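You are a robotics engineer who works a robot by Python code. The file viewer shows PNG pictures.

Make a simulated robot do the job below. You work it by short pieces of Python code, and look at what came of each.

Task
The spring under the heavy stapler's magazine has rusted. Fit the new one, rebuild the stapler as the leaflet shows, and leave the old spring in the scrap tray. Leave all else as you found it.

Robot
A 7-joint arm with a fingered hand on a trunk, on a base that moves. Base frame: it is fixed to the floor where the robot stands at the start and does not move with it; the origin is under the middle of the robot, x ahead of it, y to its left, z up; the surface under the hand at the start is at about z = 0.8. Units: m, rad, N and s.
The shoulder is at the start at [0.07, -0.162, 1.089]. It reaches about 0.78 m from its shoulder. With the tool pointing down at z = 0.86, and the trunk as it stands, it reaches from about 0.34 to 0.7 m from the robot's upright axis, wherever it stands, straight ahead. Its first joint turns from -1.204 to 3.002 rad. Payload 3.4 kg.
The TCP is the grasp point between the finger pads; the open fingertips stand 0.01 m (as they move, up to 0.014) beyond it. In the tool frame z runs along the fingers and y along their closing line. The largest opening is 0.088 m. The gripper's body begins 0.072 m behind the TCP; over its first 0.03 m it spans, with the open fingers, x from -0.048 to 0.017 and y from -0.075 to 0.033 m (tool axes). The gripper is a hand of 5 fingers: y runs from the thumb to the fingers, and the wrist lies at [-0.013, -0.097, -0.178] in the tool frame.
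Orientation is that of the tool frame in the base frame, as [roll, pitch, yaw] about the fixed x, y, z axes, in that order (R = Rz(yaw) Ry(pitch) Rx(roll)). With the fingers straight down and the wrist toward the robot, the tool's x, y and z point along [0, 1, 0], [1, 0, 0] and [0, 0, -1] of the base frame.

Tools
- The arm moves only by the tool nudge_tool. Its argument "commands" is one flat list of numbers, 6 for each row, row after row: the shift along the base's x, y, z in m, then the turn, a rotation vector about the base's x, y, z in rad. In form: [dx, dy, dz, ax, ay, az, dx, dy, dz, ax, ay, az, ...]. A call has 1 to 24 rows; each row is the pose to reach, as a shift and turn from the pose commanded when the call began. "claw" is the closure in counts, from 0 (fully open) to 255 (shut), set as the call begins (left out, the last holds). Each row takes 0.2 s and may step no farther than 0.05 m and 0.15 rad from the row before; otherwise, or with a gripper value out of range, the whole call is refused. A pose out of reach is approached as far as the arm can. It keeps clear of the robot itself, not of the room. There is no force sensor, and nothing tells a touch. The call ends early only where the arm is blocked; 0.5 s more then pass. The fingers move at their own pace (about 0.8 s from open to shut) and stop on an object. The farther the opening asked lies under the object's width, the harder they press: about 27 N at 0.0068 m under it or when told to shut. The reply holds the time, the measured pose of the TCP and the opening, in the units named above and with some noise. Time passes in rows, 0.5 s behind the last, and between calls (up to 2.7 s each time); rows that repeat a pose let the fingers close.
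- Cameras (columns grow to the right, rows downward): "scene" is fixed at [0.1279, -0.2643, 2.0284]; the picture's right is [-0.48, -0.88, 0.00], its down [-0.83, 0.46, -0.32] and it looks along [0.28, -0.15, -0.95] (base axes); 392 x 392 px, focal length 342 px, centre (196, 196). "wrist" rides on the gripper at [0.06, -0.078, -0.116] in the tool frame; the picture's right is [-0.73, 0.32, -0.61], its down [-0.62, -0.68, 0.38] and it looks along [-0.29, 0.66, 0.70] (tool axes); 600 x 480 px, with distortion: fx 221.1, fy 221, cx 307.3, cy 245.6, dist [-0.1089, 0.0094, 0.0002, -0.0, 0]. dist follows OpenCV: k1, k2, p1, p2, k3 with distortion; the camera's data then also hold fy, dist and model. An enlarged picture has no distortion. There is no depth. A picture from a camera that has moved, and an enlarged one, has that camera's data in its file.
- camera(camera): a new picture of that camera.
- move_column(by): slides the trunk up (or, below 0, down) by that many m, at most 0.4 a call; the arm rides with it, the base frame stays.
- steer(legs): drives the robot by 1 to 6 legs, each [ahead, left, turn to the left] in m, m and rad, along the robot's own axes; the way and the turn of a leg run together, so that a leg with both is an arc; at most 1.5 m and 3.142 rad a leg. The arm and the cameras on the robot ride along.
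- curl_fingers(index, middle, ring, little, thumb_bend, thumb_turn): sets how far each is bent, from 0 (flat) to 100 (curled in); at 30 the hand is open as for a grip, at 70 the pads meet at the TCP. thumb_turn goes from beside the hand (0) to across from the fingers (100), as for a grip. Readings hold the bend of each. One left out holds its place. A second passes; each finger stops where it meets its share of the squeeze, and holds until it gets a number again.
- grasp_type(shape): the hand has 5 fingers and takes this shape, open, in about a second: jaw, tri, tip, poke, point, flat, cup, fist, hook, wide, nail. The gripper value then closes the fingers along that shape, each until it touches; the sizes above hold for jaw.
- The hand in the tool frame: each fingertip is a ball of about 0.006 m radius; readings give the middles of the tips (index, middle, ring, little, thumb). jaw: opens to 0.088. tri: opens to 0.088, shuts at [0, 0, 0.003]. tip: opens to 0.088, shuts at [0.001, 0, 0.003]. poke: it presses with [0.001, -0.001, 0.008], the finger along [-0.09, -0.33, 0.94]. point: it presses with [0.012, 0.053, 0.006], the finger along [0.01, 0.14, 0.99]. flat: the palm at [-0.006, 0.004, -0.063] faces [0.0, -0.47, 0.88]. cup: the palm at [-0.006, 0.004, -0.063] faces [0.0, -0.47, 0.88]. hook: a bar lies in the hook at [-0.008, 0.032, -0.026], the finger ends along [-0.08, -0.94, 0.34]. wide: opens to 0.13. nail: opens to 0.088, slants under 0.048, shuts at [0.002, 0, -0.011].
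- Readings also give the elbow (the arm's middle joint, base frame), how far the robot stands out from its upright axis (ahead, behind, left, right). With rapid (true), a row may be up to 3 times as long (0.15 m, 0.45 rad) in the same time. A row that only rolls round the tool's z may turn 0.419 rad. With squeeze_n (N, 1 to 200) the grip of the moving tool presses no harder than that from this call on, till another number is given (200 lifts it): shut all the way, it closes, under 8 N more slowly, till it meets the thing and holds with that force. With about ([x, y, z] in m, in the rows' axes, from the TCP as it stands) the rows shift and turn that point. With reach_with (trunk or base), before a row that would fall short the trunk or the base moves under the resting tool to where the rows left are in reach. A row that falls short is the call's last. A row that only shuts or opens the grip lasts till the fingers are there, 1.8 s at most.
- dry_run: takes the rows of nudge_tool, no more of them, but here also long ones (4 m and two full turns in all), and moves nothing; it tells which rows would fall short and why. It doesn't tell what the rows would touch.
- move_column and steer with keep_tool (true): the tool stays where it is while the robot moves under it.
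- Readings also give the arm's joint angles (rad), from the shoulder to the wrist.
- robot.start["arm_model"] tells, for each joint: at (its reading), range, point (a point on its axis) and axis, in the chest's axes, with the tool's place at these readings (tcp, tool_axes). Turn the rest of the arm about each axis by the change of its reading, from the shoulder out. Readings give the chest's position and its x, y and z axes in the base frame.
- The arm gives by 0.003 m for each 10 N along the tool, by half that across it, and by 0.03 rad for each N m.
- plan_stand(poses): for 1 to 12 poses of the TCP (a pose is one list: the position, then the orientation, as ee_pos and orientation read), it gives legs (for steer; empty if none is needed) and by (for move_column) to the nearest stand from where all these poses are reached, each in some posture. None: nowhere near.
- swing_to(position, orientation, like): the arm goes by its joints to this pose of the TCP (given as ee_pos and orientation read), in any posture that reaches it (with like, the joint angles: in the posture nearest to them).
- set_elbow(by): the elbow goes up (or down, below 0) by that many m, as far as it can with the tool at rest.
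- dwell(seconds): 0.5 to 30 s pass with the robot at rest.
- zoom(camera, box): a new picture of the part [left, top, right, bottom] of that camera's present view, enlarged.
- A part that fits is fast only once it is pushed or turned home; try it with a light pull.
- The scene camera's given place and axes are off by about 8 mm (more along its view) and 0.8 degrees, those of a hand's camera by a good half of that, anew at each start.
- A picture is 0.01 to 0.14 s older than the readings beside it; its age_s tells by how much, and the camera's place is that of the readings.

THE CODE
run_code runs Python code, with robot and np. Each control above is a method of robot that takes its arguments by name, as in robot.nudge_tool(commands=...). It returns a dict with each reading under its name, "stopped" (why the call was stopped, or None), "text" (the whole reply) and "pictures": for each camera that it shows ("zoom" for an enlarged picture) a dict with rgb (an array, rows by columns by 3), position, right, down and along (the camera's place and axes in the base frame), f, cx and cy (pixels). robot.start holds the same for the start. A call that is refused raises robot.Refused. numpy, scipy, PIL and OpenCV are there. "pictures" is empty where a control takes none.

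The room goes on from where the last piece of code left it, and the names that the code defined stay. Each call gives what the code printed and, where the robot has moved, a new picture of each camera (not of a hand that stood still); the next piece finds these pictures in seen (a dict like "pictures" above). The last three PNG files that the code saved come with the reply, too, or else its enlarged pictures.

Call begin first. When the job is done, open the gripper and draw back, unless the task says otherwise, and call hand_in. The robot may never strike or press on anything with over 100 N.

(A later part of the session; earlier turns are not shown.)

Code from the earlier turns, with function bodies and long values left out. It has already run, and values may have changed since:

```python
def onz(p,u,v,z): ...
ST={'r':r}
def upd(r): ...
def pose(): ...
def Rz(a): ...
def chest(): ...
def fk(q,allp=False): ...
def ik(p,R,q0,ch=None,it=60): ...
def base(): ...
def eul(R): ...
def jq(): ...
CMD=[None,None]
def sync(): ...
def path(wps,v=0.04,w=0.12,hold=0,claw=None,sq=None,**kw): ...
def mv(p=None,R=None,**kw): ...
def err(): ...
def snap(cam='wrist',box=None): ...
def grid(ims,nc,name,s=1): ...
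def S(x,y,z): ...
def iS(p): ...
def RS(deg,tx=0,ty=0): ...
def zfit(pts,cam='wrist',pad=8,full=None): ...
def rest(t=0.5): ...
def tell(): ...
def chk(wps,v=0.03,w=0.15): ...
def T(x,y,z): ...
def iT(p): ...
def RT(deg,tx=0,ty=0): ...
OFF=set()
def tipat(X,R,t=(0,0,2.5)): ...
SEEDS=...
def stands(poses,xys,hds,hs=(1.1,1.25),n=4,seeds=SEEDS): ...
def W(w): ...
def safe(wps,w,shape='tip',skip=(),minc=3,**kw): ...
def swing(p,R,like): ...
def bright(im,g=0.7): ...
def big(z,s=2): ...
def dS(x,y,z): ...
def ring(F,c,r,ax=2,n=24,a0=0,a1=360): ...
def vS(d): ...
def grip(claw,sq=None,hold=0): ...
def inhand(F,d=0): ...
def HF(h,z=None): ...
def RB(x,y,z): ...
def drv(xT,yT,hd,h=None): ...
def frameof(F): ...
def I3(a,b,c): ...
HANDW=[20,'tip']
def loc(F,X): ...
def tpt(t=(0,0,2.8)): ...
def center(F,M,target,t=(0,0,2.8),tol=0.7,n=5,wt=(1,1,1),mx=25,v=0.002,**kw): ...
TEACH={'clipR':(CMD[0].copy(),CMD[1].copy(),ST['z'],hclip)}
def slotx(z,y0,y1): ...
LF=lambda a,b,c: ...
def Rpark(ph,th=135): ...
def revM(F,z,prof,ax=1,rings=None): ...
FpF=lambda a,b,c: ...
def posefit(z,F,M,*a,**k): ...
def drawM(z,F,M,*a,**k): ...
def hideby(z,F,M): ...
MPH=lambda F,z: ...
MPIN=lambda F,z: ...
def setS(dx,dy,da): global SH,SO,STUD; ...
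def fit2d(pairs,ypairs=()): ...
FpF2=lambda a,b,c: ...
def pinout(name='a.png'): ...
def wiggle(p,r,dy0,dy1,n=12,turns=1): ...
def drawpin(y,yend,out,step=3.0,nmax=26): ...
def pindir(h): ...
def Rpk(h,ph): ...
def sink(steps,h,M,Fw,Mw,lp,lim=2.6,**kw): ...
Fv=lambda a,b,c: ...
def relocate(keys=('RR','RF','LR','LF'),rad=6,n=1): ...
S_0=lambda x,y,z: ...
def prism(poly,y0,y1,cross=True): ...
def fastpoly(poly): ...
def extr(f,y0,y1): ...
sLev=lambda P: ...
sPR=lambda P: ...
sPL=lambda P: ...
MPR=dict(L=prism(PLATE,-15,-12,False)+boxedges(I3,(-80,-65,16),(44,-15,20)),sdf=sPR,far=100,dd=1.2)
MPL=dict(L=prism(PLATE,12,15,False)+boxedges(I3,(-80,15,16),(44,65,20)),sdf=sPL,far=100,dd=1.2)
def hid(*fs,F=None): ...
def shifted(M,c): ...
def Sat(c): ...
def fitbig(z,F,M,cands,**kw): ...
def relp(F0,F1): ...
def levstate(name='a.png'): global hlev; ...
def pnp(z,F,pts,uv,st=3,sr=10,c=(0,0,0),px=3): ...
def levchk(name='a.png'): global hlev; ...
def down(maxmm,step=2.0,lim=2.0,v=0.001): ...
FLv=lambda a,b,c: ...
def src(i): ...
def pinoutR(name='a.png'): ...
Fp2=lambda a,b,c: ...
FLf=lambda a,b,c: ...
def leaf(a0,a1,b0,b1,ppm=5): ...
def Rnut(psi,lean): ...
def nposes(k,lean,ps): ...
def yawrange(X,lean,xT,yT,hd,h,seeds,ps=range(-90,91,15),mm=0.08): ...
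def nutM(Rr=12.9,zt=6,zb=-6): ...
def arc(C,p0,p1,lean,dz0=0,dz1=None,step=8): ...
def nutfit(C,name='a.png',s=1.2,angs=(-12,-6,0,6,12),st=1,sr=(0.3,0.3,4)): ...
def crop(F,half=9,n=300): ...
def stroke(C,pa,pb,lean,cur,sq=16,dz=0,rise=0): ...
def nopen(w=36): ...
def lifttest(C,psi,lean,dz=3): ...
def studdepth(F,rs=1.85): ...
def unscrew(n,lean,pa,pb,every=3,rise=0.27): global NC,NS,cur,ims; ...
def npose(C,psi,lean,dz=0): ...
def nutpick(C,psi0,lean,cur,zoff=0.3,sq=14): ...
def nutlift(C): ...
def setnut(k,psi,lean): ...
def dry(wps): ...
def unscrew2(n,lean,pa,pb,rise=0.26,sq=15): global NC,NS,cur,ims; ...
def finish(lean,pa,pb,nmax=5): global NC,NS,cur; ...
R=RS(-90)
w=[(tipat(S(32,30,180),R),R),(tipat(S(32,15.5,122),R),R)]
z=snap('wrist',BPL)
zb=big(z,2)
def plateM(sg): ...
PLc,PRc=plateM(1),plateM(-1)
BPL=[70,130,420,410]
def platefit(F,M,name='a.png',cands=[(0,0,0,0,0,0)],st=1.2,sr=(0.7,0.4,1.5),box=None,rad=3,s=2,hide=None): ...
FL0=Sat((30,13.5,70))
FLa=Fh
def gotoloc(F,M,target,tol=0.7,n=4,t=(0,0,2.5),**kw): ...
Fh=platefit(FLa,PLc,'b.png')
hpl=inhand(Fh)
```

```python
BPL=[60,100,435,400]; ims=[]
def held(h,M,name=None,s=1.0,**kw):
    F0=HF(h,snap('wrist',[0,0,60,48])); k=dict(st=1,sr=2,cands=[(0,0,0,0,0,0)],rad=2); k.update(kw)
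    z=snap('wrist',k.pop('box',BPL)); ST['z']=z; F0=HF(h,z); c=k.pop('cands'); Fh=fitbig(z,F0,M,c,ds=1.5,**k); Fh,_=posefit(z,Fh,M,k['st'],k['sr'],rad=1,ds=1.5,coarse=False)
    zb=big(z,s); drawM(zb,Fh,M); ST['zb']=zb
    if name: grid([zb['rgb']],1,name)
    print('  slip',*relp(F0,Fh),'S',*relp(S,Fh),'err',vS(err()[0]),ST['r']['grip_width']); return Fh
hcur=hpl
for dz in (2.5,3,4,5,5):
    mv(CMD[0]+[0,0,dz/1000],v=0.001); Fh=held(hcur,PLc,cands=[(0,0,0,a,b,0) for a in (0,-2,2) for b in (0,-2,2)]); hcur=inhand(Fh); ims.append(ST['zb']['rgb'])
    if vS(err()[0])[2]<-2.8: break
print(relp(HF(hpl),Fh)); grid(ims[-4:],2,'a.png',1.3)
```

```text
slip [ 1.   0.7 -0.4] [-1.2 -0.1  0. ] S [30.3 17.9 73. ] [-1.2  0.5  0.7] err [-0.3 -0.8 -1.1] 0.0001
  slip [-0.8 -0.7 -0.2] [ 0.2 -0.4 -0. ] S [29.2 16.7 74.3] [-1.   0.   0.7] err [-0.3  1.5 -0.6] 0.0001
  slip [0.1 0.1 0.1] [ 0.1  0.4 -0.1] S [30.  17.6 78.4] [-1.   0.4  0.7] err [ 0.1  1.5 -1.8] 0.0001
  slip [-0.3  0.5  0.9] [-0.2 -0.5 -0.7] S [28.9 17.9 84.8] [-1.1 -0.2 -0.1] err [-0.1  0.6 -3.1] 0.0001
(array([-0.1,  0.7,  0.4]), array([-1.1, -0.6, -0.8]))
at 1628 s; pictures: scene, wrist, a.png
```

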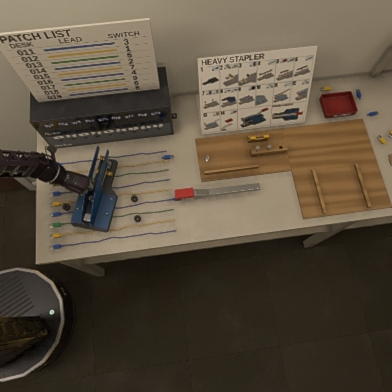

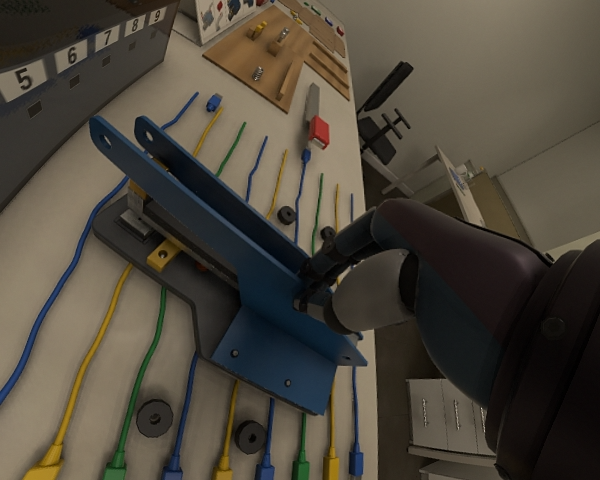

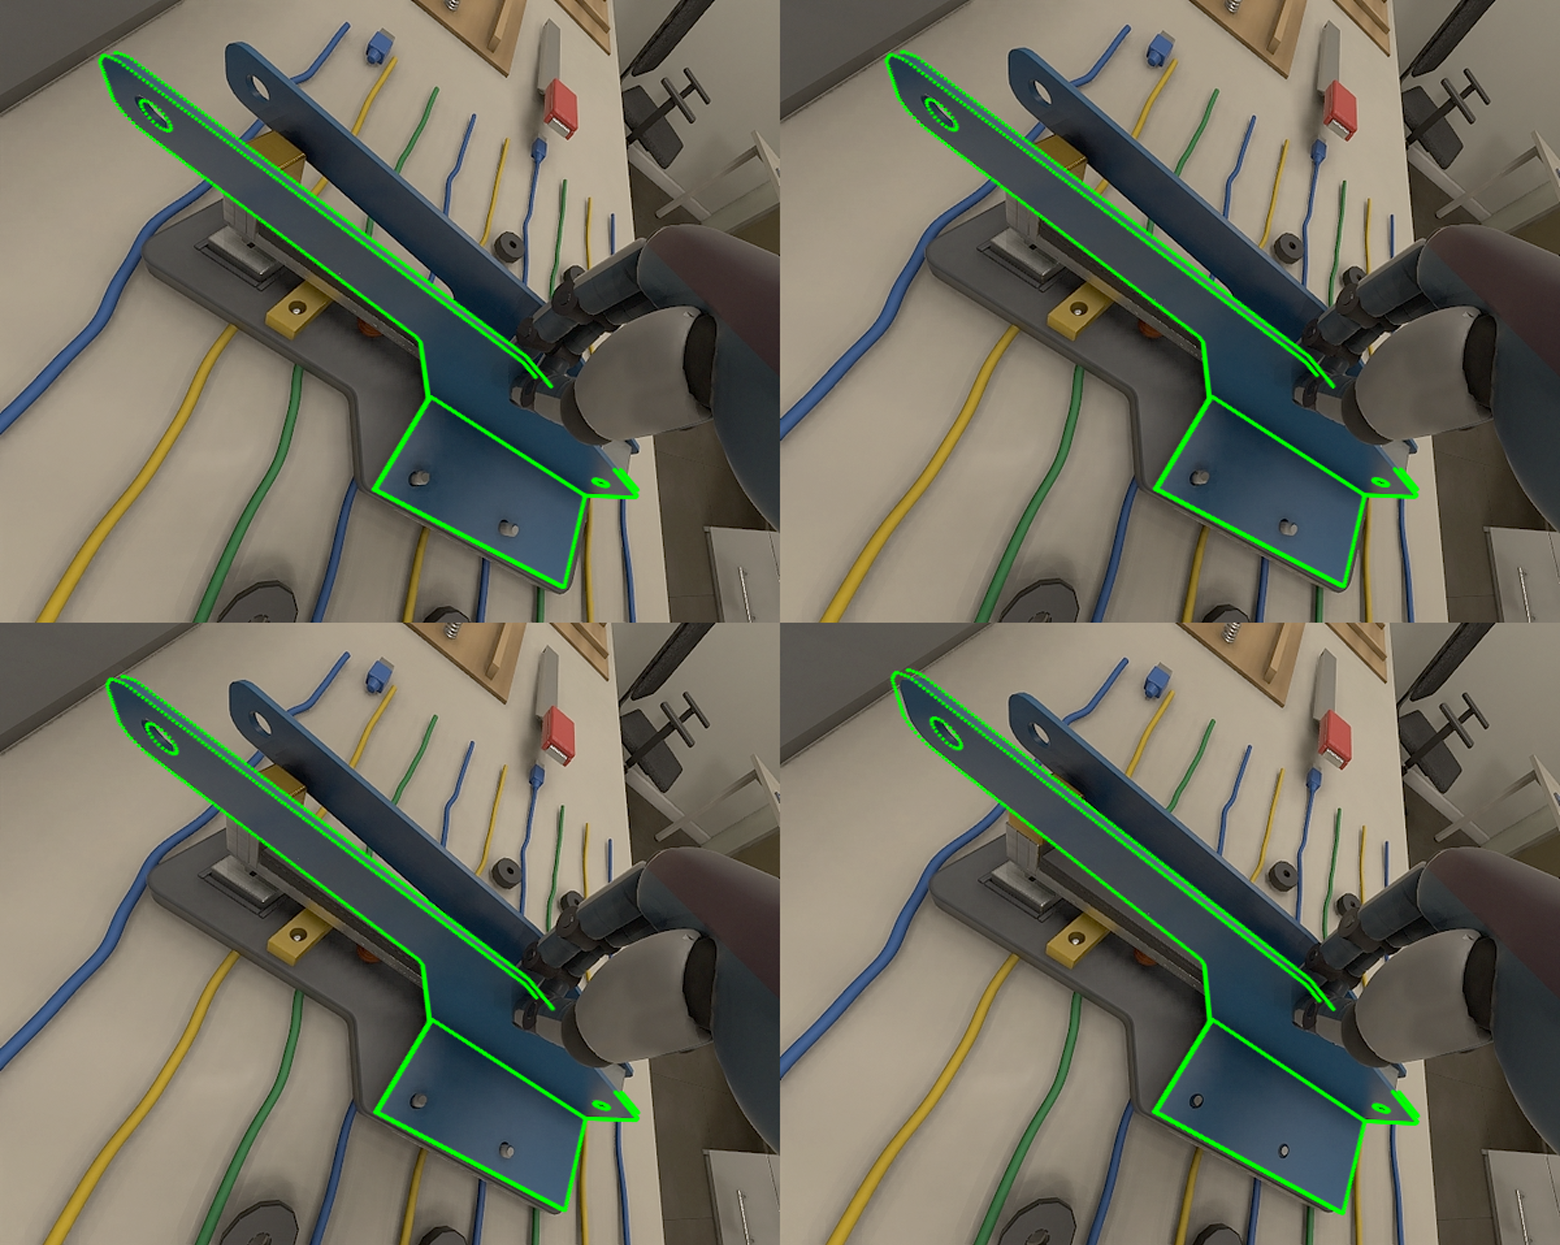

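```python
ims=[]; TEACH['plateLtip']=(CMD[0].copy(),ST['z'])
for d in [(0,0,3),(0,0.5,4),(0,8,4),(0,20,15)]:
    mv(CMD[0]+dS(*d),v=0.002); Fh=held(hcur,PLc,cands=[(0,0,0,a,0,b) for a in (0,-2,-4) for b in (0,-2,2)]); hcur=inhand(Fh); ims.append(ST['zb']['rgb'])
    if vS(err()[0])[2]<-4.5: break
print(relp(HF(hpl),Fh)); grid(ims[-4:],2,'a.png',1.3)
```

```text
slip [ 0.5  0.2 -0. ] [ 0.6 -0.2 -0. ] S [29.3 18.  88.8] [-0.6 -0.4 -0.1] err [ 0.5  0.9 -0.5] 0.0001
  slip [ 1.4 -0.2 -0.3] [ 0.4 -1.6 -1.2] S [32.1 17.  91.3] [-0.2 -2.  -1.2] err [ 0.9  0.9 -1.3] 0.0001
  slip [-0.2 -0.2 -0.8] [ 0.4  0.3 -1. ] S [31.  24.9 96.6] [ 0.3 -1.8 -2.4] err [ 0.9  0.1 -0.2] 0.0001
  slip [ 0.5  0.1 -0.1] [ 0.5 -0.4 -0.7] S [ 31.3  44.8 110.6] [ 0.7 -2.1 -3. ] err [ 0.1  0.9 -0.3] 0.0001
(array([ 2.1,  0.5, -0.8]), array([ 0.8, -2.6, -3.7]))
at 1634 s; pictures: scene, wrist, a.png
```

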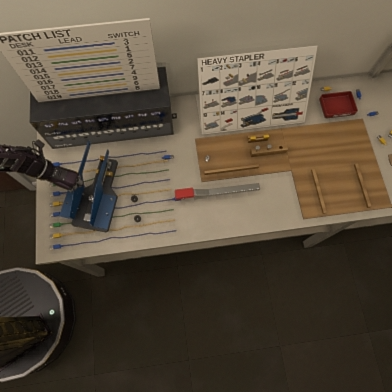

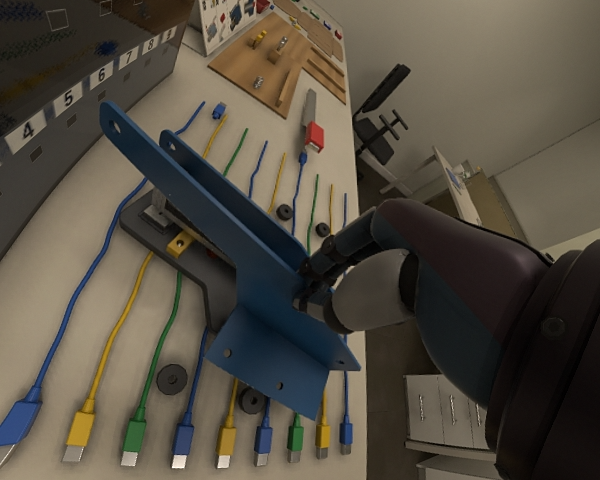

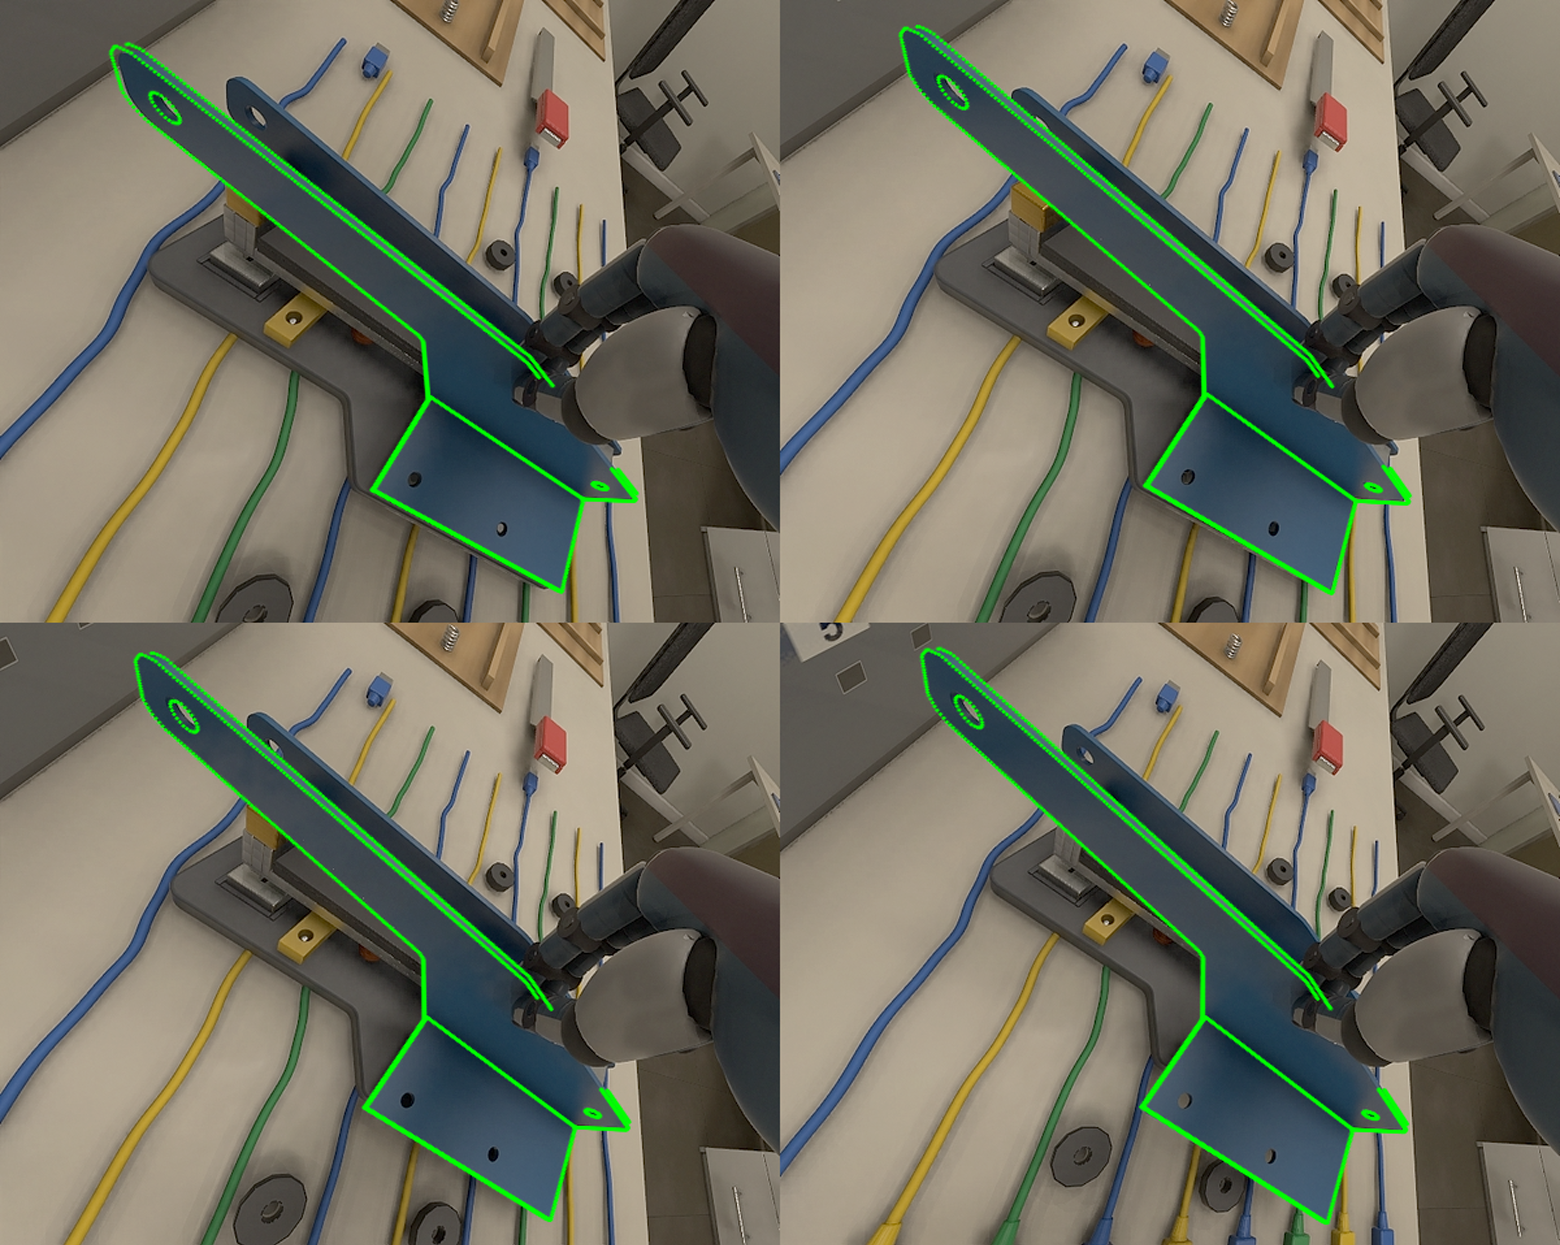

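```python
OFF.add('plateL')
w=[(S(30,50,200),None),(T(610,230,250),RS(-80))]; print(chk(w)); safe(w,3,'tri',v=0.015,w_=0) if 0 else path(w,v=0.015,w=0.05)
Fh=held(hcur,PLc,cands=[(0,0,0,0,a,b) for a in (0,-2) for b in (0,-2,2)]); hcur=inhand(Fh)
w=[(RB(0.36,-0.40,1.05),RT(20))]; print(chk(w),iT(w[0][0]),dry(w)[:200]); path(w,v=0.015,w=0.06)
Fh=held(hcur,PLc,'a.png',s=1.5,cands=[(0,0,0,0,a,b) for a in (0,-2) for b in (0,-2,2)]); hcur=inhand(Fh); print(relp(HF(hpl),Fh),jq())
R=RT(0); stands([(tipat(T(535,-510,82),R),R),(tipat(T(535,-510,200),R),R)],[(0.15,y) for y in (-0.45,-0.3,-0.15)],[0,20],hs=(1.3,),n=6)
```

```text
(0.281, 1.105, array([ 0.47,  2.27, -1.52,  2.23,  1.  , -0.99,  2.63]))
  slip [ 0.2 -0.  -0. ] [-0.  -1.1  0.1] S [-66.9 120.5 218.1] [ 0.8 -2.9  7.1] err [ 0.2 -0.9 -0.7] 0.0001
(0.07, 1.184, array([ 0.45,  1.89, -0.98,  2.2 ,  0.83, -0.54,  1.08])) [798.3326 490.3891 250.    ] every row is in reach
fingertips at the last pose, as now bent (base frame): [[0.929, 0.169, 1.046], [0.927, 0.155, 1.047], [0.919, 0.141, 1.105], [0.918, 0.131, 1.108], [0.917, 0.163, 1.048]]
  slip [0.5 1.  0.9] [-0.7  0.2  1.6] S [ 28.5 426.5 219.5] [  3.3  -1.8 126.4] err [-0.4 -0.6 -0.2] 0.0001
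(array([2.8, 1.5, 0.2]), array([ 0. , -3.4, -2. ])) [-0.127  2.117 -0.67   2.211  0.248 -0.337  1.859]
    (0.38, 0.15, -0.15, 0, 1.3, [0.81, 1.42, -1.65, 1.87, 0.2, -0.46, 1.41])
    (0.35, 0.15, -0.15, 20, 1.3, [0.45, 1.7, -1.7, 1.89, 2.48, 0.49, -0.64])
    (0.09, 0.15, -0.3, 0, 1.3, [0.78, 1.13, -1.62, 2.13, 0.11, -1.0, 1.53])
at 1645 s; pictures: scene, wrist, a.png
```

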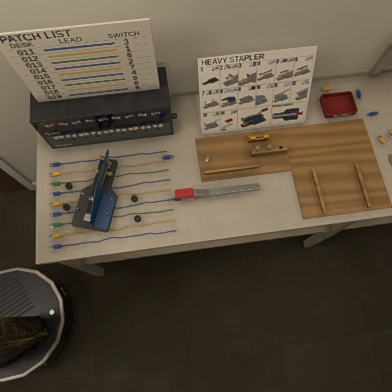

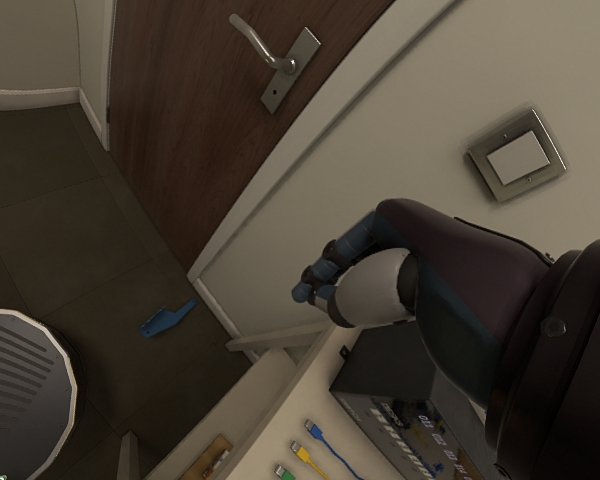

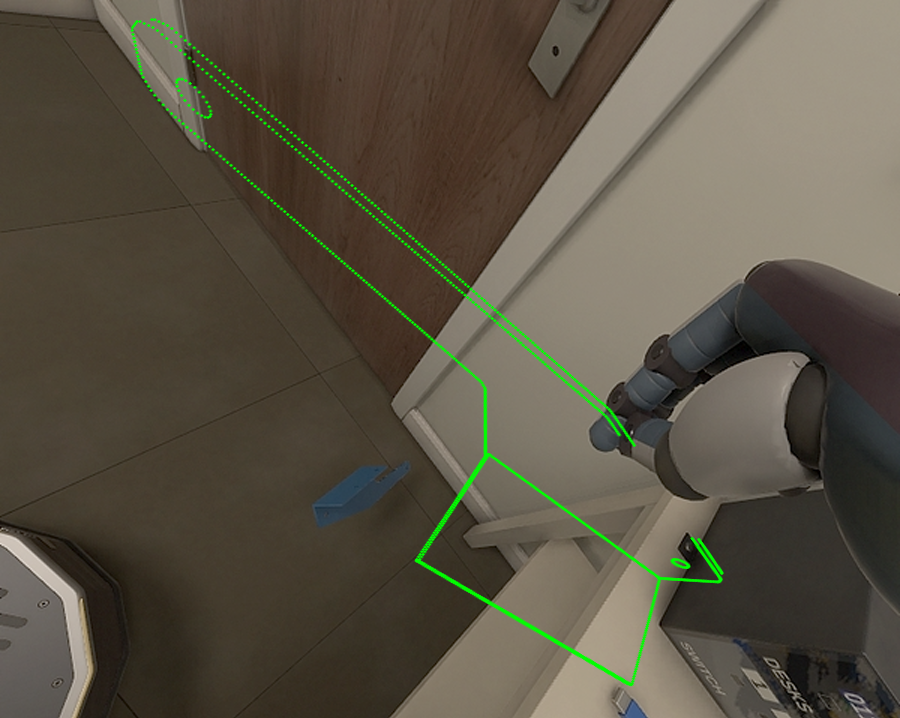

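```python
rest(1.0); print(robot.start['arm_model']['slides'],robot.start['chest position'],ST['r']['chest position'],ST['r']['stands out'])
f=snap(); z=snap('wrist',[115,275,225,363]); grid([bright(z['rgb'])],1,'a.png',2); ZF=[z]
print(iT(onz(f,165,318,0.0)),iT(onz(f,140,332,0.0)),iT(onz(f,197,300,0.0)))
print('leg',iT(onz(f,228,347,0.0)),'wall corner',iT(onz(f,190,277,0)),'near leg',iT(onz(f,128,435,0)),'wall',iT(onz(f,110,150,0)))
```

```text
[False, False, False, False, False, False, False] [-0.0003, -0.0024, 1.0894] [0.525, 0.5174, 1.2977] [0.398, 0.261, 0.261, 0.508]
[ 879.702   584.2212 -800.    ] [ 767.9794  594.9748 -800.    ] [1040.758   569.3174 -800.    ]
leg [1022.8525  292.3597 -800.    ] wall corner [1078.7436  684.212  -800.    ] near leg [ 507.3791  300.3686 -800.    ] wall [1088.1634 1501.9368 -800.    ]
at 1647 s; pictures: scene, wrist, a.png
```

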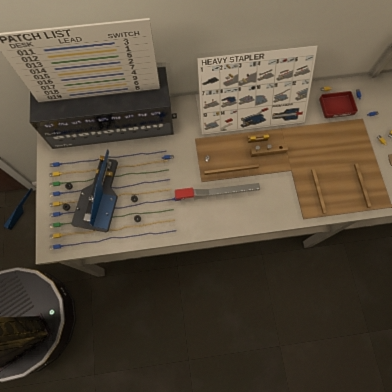

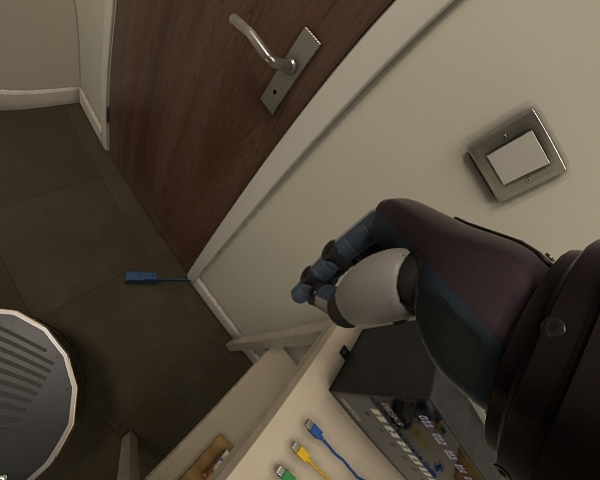

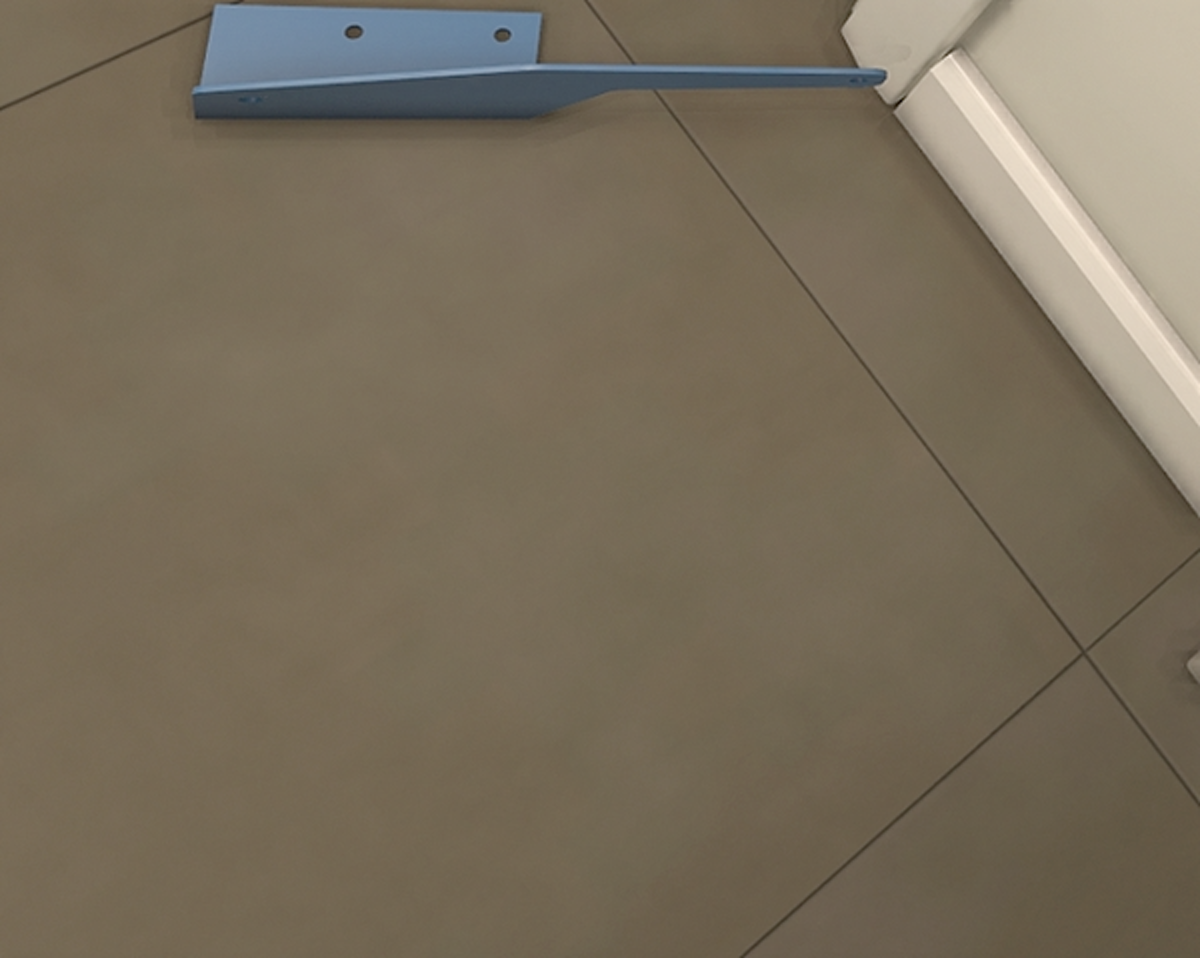

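```python
z=snap('wrist',[105,240,215,328]); grid([bright(z['rgb'])],1,'a.png',2); ZF.append(z); z0=ZF[0]
rear=iT(onz(z0,196/2,118/2,0.0)); front=iT(onz(z0,535/2,117/2,0.0)); nose=iT(onz(z0,885/2,76/2,0.079)); top=iT(onz(z0,535/2,66/2,0.091)); print(rear,front,nose,top,np.linalg.norm(front-rear))
hd=np.degrees(np.arctan2(*(front-rear)[[1,0]])); print(hd)
for ph in (hd-90,hd+90):
    R=RT(ph); p=T(top[0],top[1],-800+70)
    print(ph,robot.plan_stand(poses=[[float(a) for a in p]+eul(R),[float(a) for a in p+[0,0,0.15]]+eul(R)]))
```

```text
[ 829.0051  808.594  -800.    ] [ 933.1815  735.6967 -800.    ] [1049.3143  655.0492 -721.    ] [ 927.782   740.1084 -709.    ] 127.14851257665752
-34.98236204909156
-124.98236204909156 {'stopped': None, 'text': 'legs: [[0.3, 0.075, 0.0]]\nby: -0.7', 'legs': [[0.3, 0.075, 0.0]], 'by': -0.7, 'pictures': {}}
55.01763795090844 {'stopped': None, 'text': 'legs: [[0.15, -0.075, 0.0]]\nby: -0.7', 'legs': [[0.15, -0.075, 0.0]], 'by': -0.7, 'pictures': {}}
at 1647 s; pictures: scene, wrist, a.png
```

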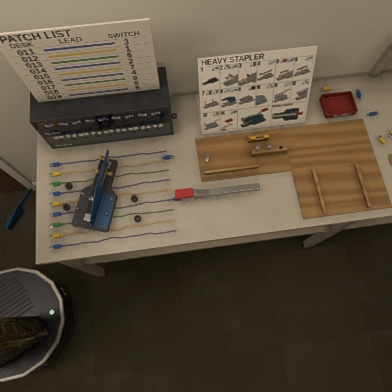

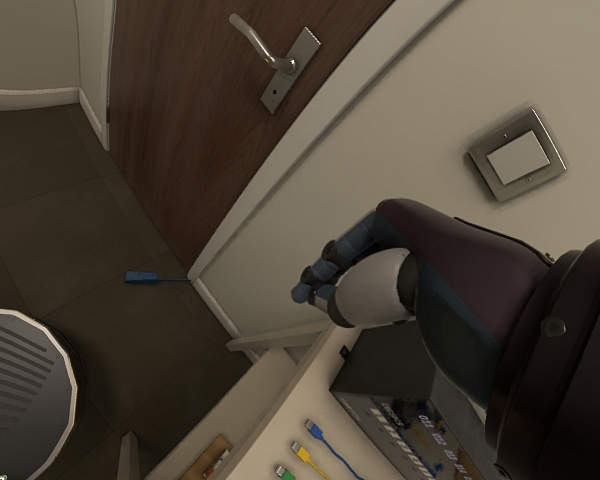

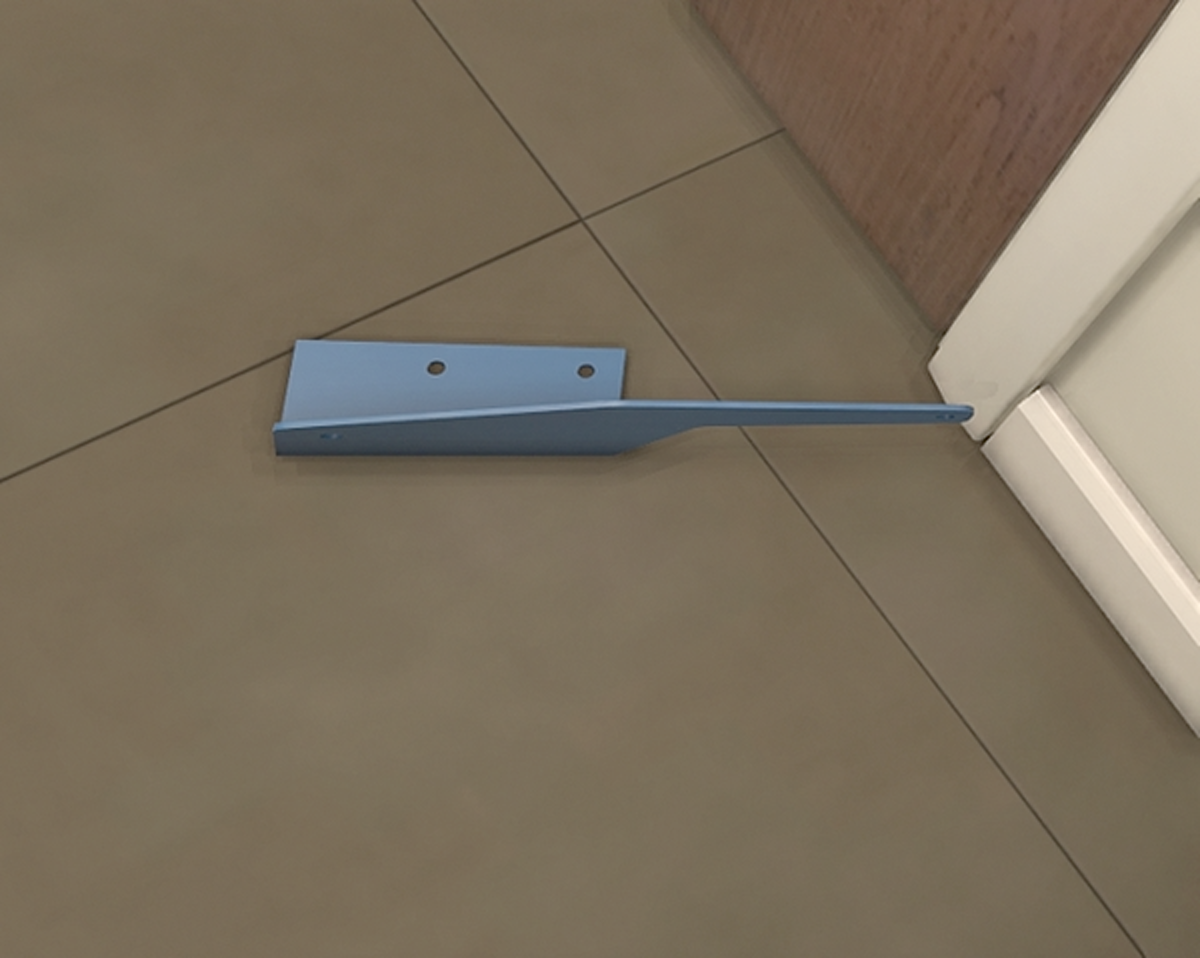

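```python
mv(claw=W(30),hold=1); HANDW[0]=30
drv(0.38,0.93,10); print(jq(),iT(pose()[0]),iT(ST['r']['elbow']))
R=RT(55); w=[(T(860,760,200),R)]; print(chk(w),dry(w)[:200]); path(w); print(jq(),iT(ST['r']['elbow']))
upd(robot.move_column(by=-0.35)); sync(); print(jq(),iT(pose()[0]),iT(ST['r']['elbow']),ST['r']['chest position'])
```

```text
base [ 0.6998  0.7224 -0.213 ] T [0.3838 0.9297]
[-0.127  2.114 -0.67   2.211  0.248 -0.34   1.859] [805.4378 600.2303 249.9   ] [565.9707 521.2783 639.8   ]
(0.2, 1.134, array([-0.95,  2.23,  0.17,  1.94,  0.32,  0.06,  1.29])) every row is in reach
fingertips at the last pose, as now bent (base frame): [[1.092, 0.406, 0.997], [1.1, 0.394, 0.997], [1.085, 0.368, 1.047], [1.089, 0.36, 1.052], [1.06, 0.376, 0.998]]
[-0.958  2.224  0.18   1.941  0.089  0.051  1.522] [690.0311 571.9409 584.3   ]
[-0.949  2.222  0.175  1.946  0.054  0.051  1.557] [ 858.6691  760.1667 -149.7   ] [688.3213 571.3696 235.3   ] [0.699, 0.7208, 0.9473]
at 1659 s; pictures: scene, wrist
```

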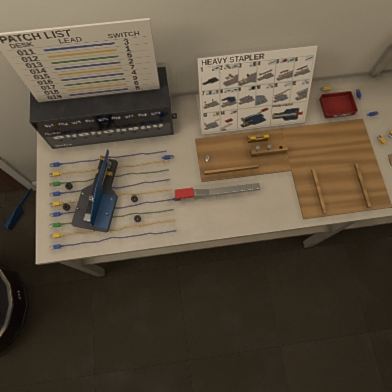

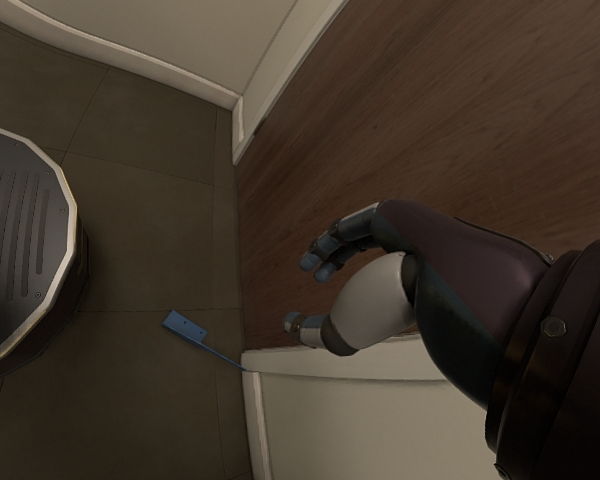

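```python
upd(robot.move_column(by=-0.33)); sync(); print(jq(),iT(pose()[0]),iT(ST['r']['elbow']),ST['r']['chest position'],ST['r']['stopped'])
def Fpl(x,y,hd,z0=0,sg=1):
    "plate frame (local origin at S 30,13.5,70) standing on z0; x,y = origin in T"
    Q=Rz(np.radians(hd)); return lambda a,b,c:T(*(np.array([x,y,z0+54])+Q@np.array([a,b,c],float)))
Ffl=Fpl(829+110*0.819+0.9,809-110*0.574+1.2,-35,-800)
f=snap(); z=zfit([Ffl(-110,0,-54),Ffl(160,0,37),Ffl(-110,52,-54),Ffl(14,52,-54)],full=f,pad=15); ST['z']=z; zb=big(z,2); drawM(zb,Ffl,PLc); grid([zb['rgb']],1,'a.png')
R=RT(55); w=[(tipat(Ffl(-12,0,60),R),R),(tipat(Ffl(-12,0,5),R),R)]; print(chk(w),dry(w)[:300])
```

```text
[-0.955  2.218  0.18   1.941  0.007  0.054  1.6  ] [ 859.2992  759.6638 -479.8   ] [685.0328 570.7093 -95.7   ] [0.7, 0.7219, 0.6194] None
(-0.5, 0.429, array([-1.15,  1.94,  0.82,  1.81, -0.9 , -0.16,  2.  ])) would fall short: row 1, 2 (row 1: joint 1 at its end (1 is at the shoulder); short by 0.167 m and 0.0 rad; another posture of the arm reaches the last pose; with reach_with the robot looks for a place from which the rows are in reach)
fingertips at the last pose, as now bent (base frame): [[1.138,
at 1663 s; pictures: scene, wrist, a.png
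```

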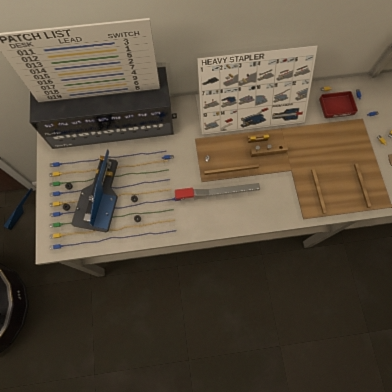

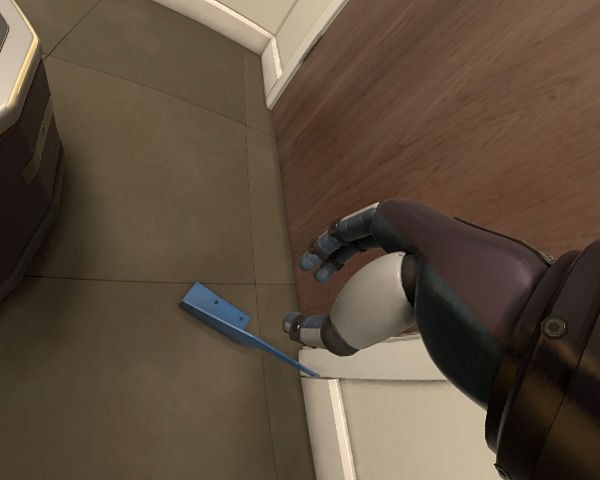

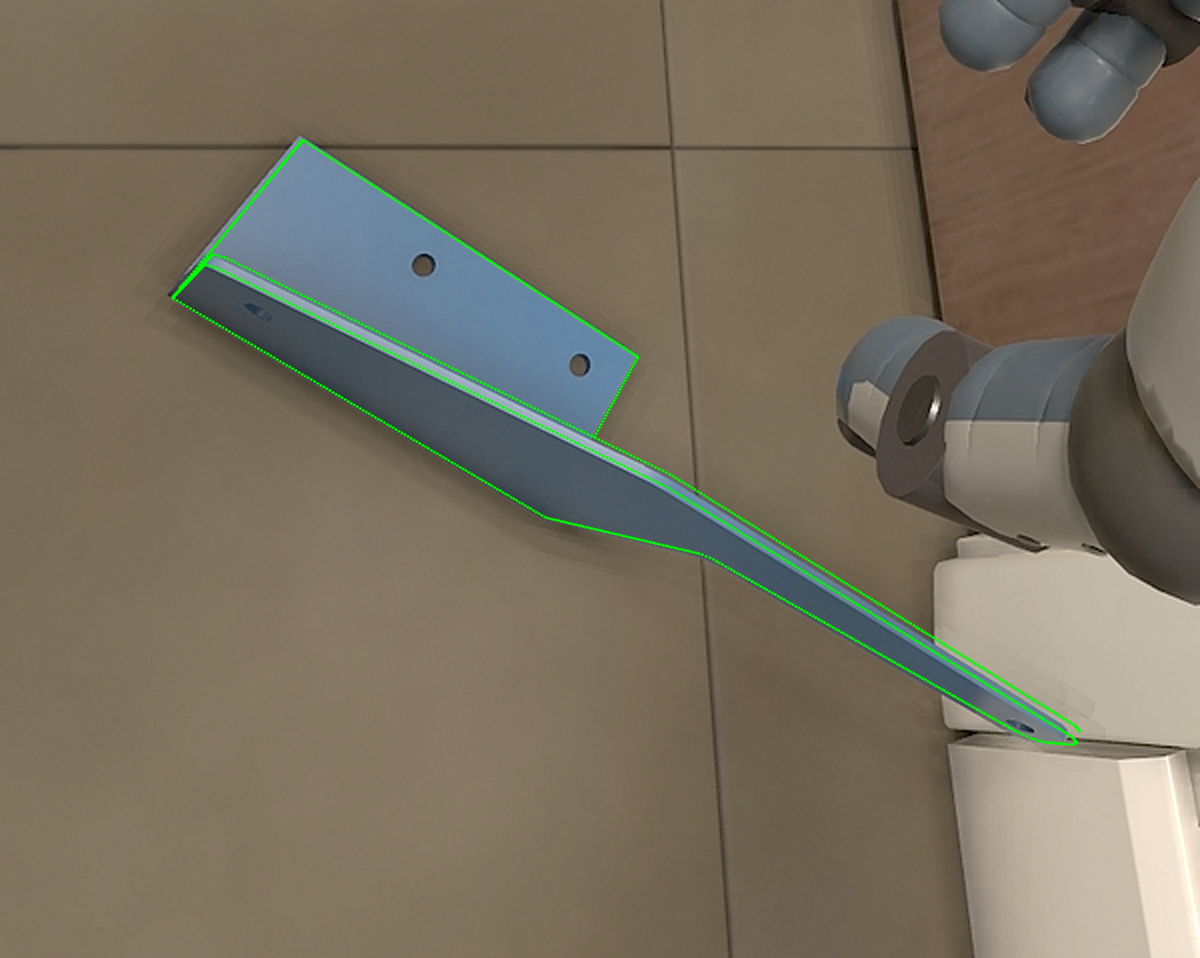

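```python
pg=tipat(Ffl(-12,0,5),R)
for s in SEEDS+[[0.2,1.4,-1.3,1.5,0,-0.5,1.8],[0.0,1.4,-1.0,1.5,2.5,0.5,-0.8]]:
    q,e,m=ik(pg,R,s); cp,cR=chest(); el=fk(q,True)[2][3]@cR.T+cp
    q2,e2,m2=ik(pg+[0,0,0.2],R,q); el2=fk(q2,True)[2][3]@cR.T+cp
    print(q.round(2),round(e,4),round(m,2),iT(el).round(),'|',q2.round(2),round(m2,2),iT(el2).round())
```

```text
[ 0.48  0.55 -0.65  0.73  1.59 -0.73 -1.34] 0.0 0.69 [ 648.  664. -412.] | [ 0.64  1.06 -0.89  1.59  1.46 -0.82 -0.52] 0.6 [ 637.  548. -307.]
[ 0.68  0.44 -0.52  0.27 -1.48  0.83 -3.  ] 0.5516 0.0 [ 696.  700. -388.] | [ 0.85  1.1  -1.19  1.57 -1.57  0.71 -3.  ] 0.0 [ 652.  545. -280.]
[ 0.65  0.65 -1.25  0.73 -0.97  0.53  1.7 ] 0.0 0.69 [ 671.  649. -385.] | [ 1.03  1.14 -1.46  1.59 -1.49  0.6   2.63] 0.37 [ 658.  542. -259.]
[ 0.48  0.54 -0.63  0.73  1.58 -0.73 -1.34] 0.0 0.68 [ 648.  665. -413.] | [ 0.64  1.06 -0.89  1.59  1.46 -0.82 -0.52] 0.59 [ 637.  548. -307.]
[ 0.72  0.66 -1.45  0.73 -0.73  0.48  1.61] 0.0 0.69 [ 680.  648. -375.] | [ 1.11  1.14 -1.58  1.59 -1.45  0.56  2.62] 0.38 [ 662.  542. -250.]
[ 0.75  0.66 -1.55  0.73 -0.6   0.46  1.55] 0.0 0.69 [ 684.  649. -371.] | [ 1.15  1.14 -1.63  1.59 -1.43  0.54  2.62] 0.38 [ 664.  543. -246.]
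[ 0.76  0.66 -1.57  0.73 -0.58  0.46  1.54] 0.0 0.69 [ 685.  649. -370.] | [ 1.16  1.14 -1.64  1.59 -1.43  0.53  2.62] 0.39 [ 665.  543. -245.]
[ 0.48  0.55 -0.66  0.73  1.6  -0.72 -1.34] 0.0 0.69 [ 649.  664. -412.] | [ 0.64  1.06 -0.9   1.59  1.47 -0.82 -0.52] 0.6 [ 638.  548. -306.]
at 1663 s; pictures: none, as the robot has not moved
```

```python
def swingsim(p,R,like):
    q1,e,m=ik(p,R,like); q0=jq(); cp,cR=chest(); A=[];B=[]
    for t in np.linspace(0,1,15):
        fp,fR,pts,_=fk(q0+(q1-q0)*t,True); A.append(iT(cR@fp+cp)); B.append(iT(cR@pts[3]+cp))
    A=np.array(A);B=np.array(B); print(q1.round(2),round(m,2),'tcp',A.min(0).round(),A.max(0).round(),'elbow',B.min(0).round(),B.max(0).round())
for like in ([0.64,1.2,-0.9,1.8,1.46,-0.82,-0.52],[0.3,1.5,-0.7,1.9,0.9,-0.6,0.3]):
    swingsim(T(840,740,-500),R,like)
```

```text
[ 0.54  1.34 -0.9   1.95  1.45 -0.71 -0.33] 0.56 tcp [ 840.  594. -502.] [ 898.  763. -435.] elbow [ 556.  483. -252.] [690. 573. -86.]
[ 0.46  1.32 -0.8   1.95  1.44 -0.74 -0.33] 0.56 tcp [ 840.  597. -502.] [ 900.  763. -436.] elbow [ 557.  483. -258.] [690. 573. -88.]
at 1663 s; pictures: none, as the robot has not moved
```

```python
swing(T(840,740,-500),R,[0.54,1.34,-0.9,1.95,1.45,-0.71,-0.33]); print(jq(),iT(ST['r']['elbow']),ST['r']['chest position'])
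w=[(tipat(Ffl(-15,0,110),R),R),(tipat(Ffl(-15,0,55),R),R)]; print(chk(w+[(tipat(Ffl(-15,0,5),R),R)]),dry(w+[(tipat(Ffl(-15,0,5),R),R)])[:100]); path(w,v=0.025,claw=W(22)); HANDW[0]=22; rest()
BPR=[140,120,540,440]
Fh=platefit(Ffl,PLc,box=BPR,st=2,sr=(0.7,0.5,1.5),cands=[(0,0,0,0,0,a) for a in (-1,0,1)],rad=4); print(relp(Ffl,Fh),loc(Fh,tpt()),jq())
```

```text
[ 0.501  1.326 -0.843  1.953  1.445 -0.731 -0.328] [ 589.6933  502.7236 -256.1   ] [0.6999, 0.7214, 0.617]
(0.639, 0.195, array([ 0.49,  0.59, -0.75,  0.78,  1.66, -0.68, -1.3 ])) every row is in reach
fingertips at the last pose, as now bent (base frame): [[1.136, 0.385, 0.059],
(array([-0.5, -2.2,  1.7]), array([0.5, 0.7, 0.4])) [-15.3141   1.1512  53.1079] [ 0.503  0.77  -0.892  1.096  1.6   -0.642 -0.99 ]
at 1670 s; pictures: scene, wrist, a.png
```

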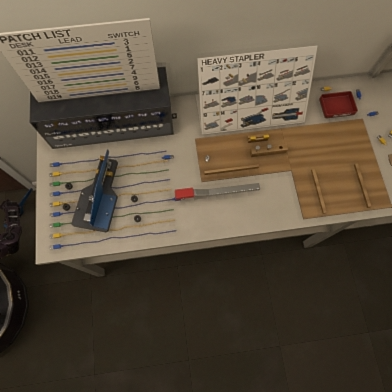

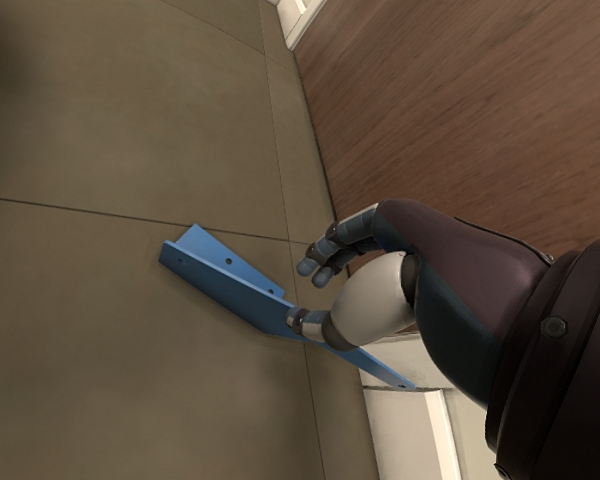

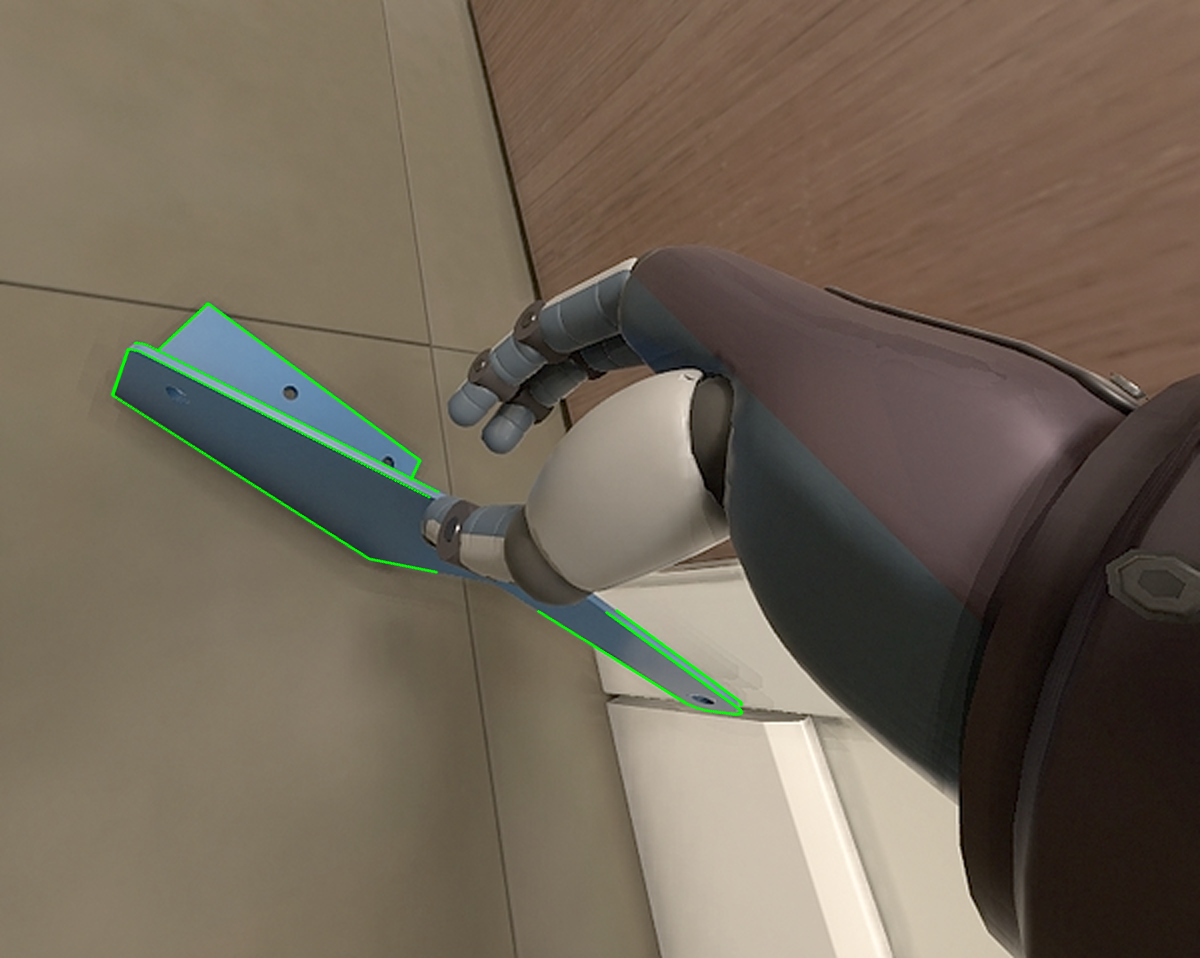

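```python
Ffl=Fh; BPR=[130,160,480,440]
Fh=gotoloc(Ffl,PLc,(-15,0,30),n=2,box=BPR,name=None); Fh=gotoloc(Ffl,PLc,(-15,-0.5,8),n=3,box=BPR,name=None,tol=1); print(vS(err()[0]))
grip(255,sq=22,hold=1); HANDW[0]=2; Fh=platefit(Ffl,PLc,None,box=BPR); print(relp(Ffl,Fh),loc(Fh,tpt())); hpl=hcur=inhand(Fh); BPL=BPR
mv(CMD[0]+[0,0,0.012],v=0.002)
for i in range(4):
    Fh=held(hcur,PLc,'a.png',s=1.5,cands=[(0,0,0,a,0,b) for a in (0,-2,2) for b in (0,-2,2)]); hcur=inhand(Fh); print('total',relp(HF(hpl),Fh)); rest(4)
```

```text
at [-14.6   1.4  53.1] (array([  65.2,  703.9, -743.8]), array([  0.6,   0.2, -16.8]))
  at [-14.3   2.   30.8] (array([  65.7,  704.1, -744.9]), array([  0.7,   0.6, -16.7]))
  at [-14.3   2.   30.8] (array([  65.7,  704.1, -744.9]), array([  0.7,   0.5, -16.7]))
  at [-15.2  -0.2   7.9] (array([  65.3,  703.8, -745.9]), array([  0.8,   0.3, -16.6]))
[-0.1  1.  -0. ]
grip 0.0 [70.0, 71.0, 100.0, 100.0, 69.0, 100.0] [[0.0056, 0.0032, 0.003], [-0.0081, 0.0027, 0.0034], [-0.0004, -0.0071, 0.0024]]
(array([-1. , -3.9, -1.6]), array([-0.7, -0.2,  0.2])) [-14.4276   2.0332   8.7321]
  slip [-1.9 -1.  -3.7] [-2.4 -1.2  1.2] S [  63.2  701.5 -738.5] [ -2.7  -0.3 -15.3] err [0.5 0.4 0.4] 0.0
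total (array([-1.9, -1. , -3.7]), array([-2.4, -1.2,  1.2]))
  slip [0.8 0.8 2.7] [-2.3 -0.1  1.9] S [  64.2  702.4 -735.8] [ -5.   -0.  -13.4] err [0.5 0.6 0.4] 0.0
total (array([-1.2, -0.1, -1.1]), array([-4.7, -1.3,  3. ]))
  slip [ 2.4 -0.7  2.9] [-0.8 -0.8 -0.6] S [  66.4  701.4 -732.9] [ -5.8  -0.7 -13.9] err [0.5 0.6 0.4] 0.0
total (array([ 1.1, -0.4,  1.9]), array([-5.5, -2.1,  2.5]))
  slip [-1.2 -0.3  0.1] [-0.6  1.1  1.3] S [  65.2  701.3 -732.8] [ -6.3   0.5 -12.7] err [0.5 0.6 0.4] 0.0
total (array([-0.1, -0.8,  2. ]), array([-6.1, -0.9,  3.7]))
at 1694 s; pictures: scene, wrist, a.png
```

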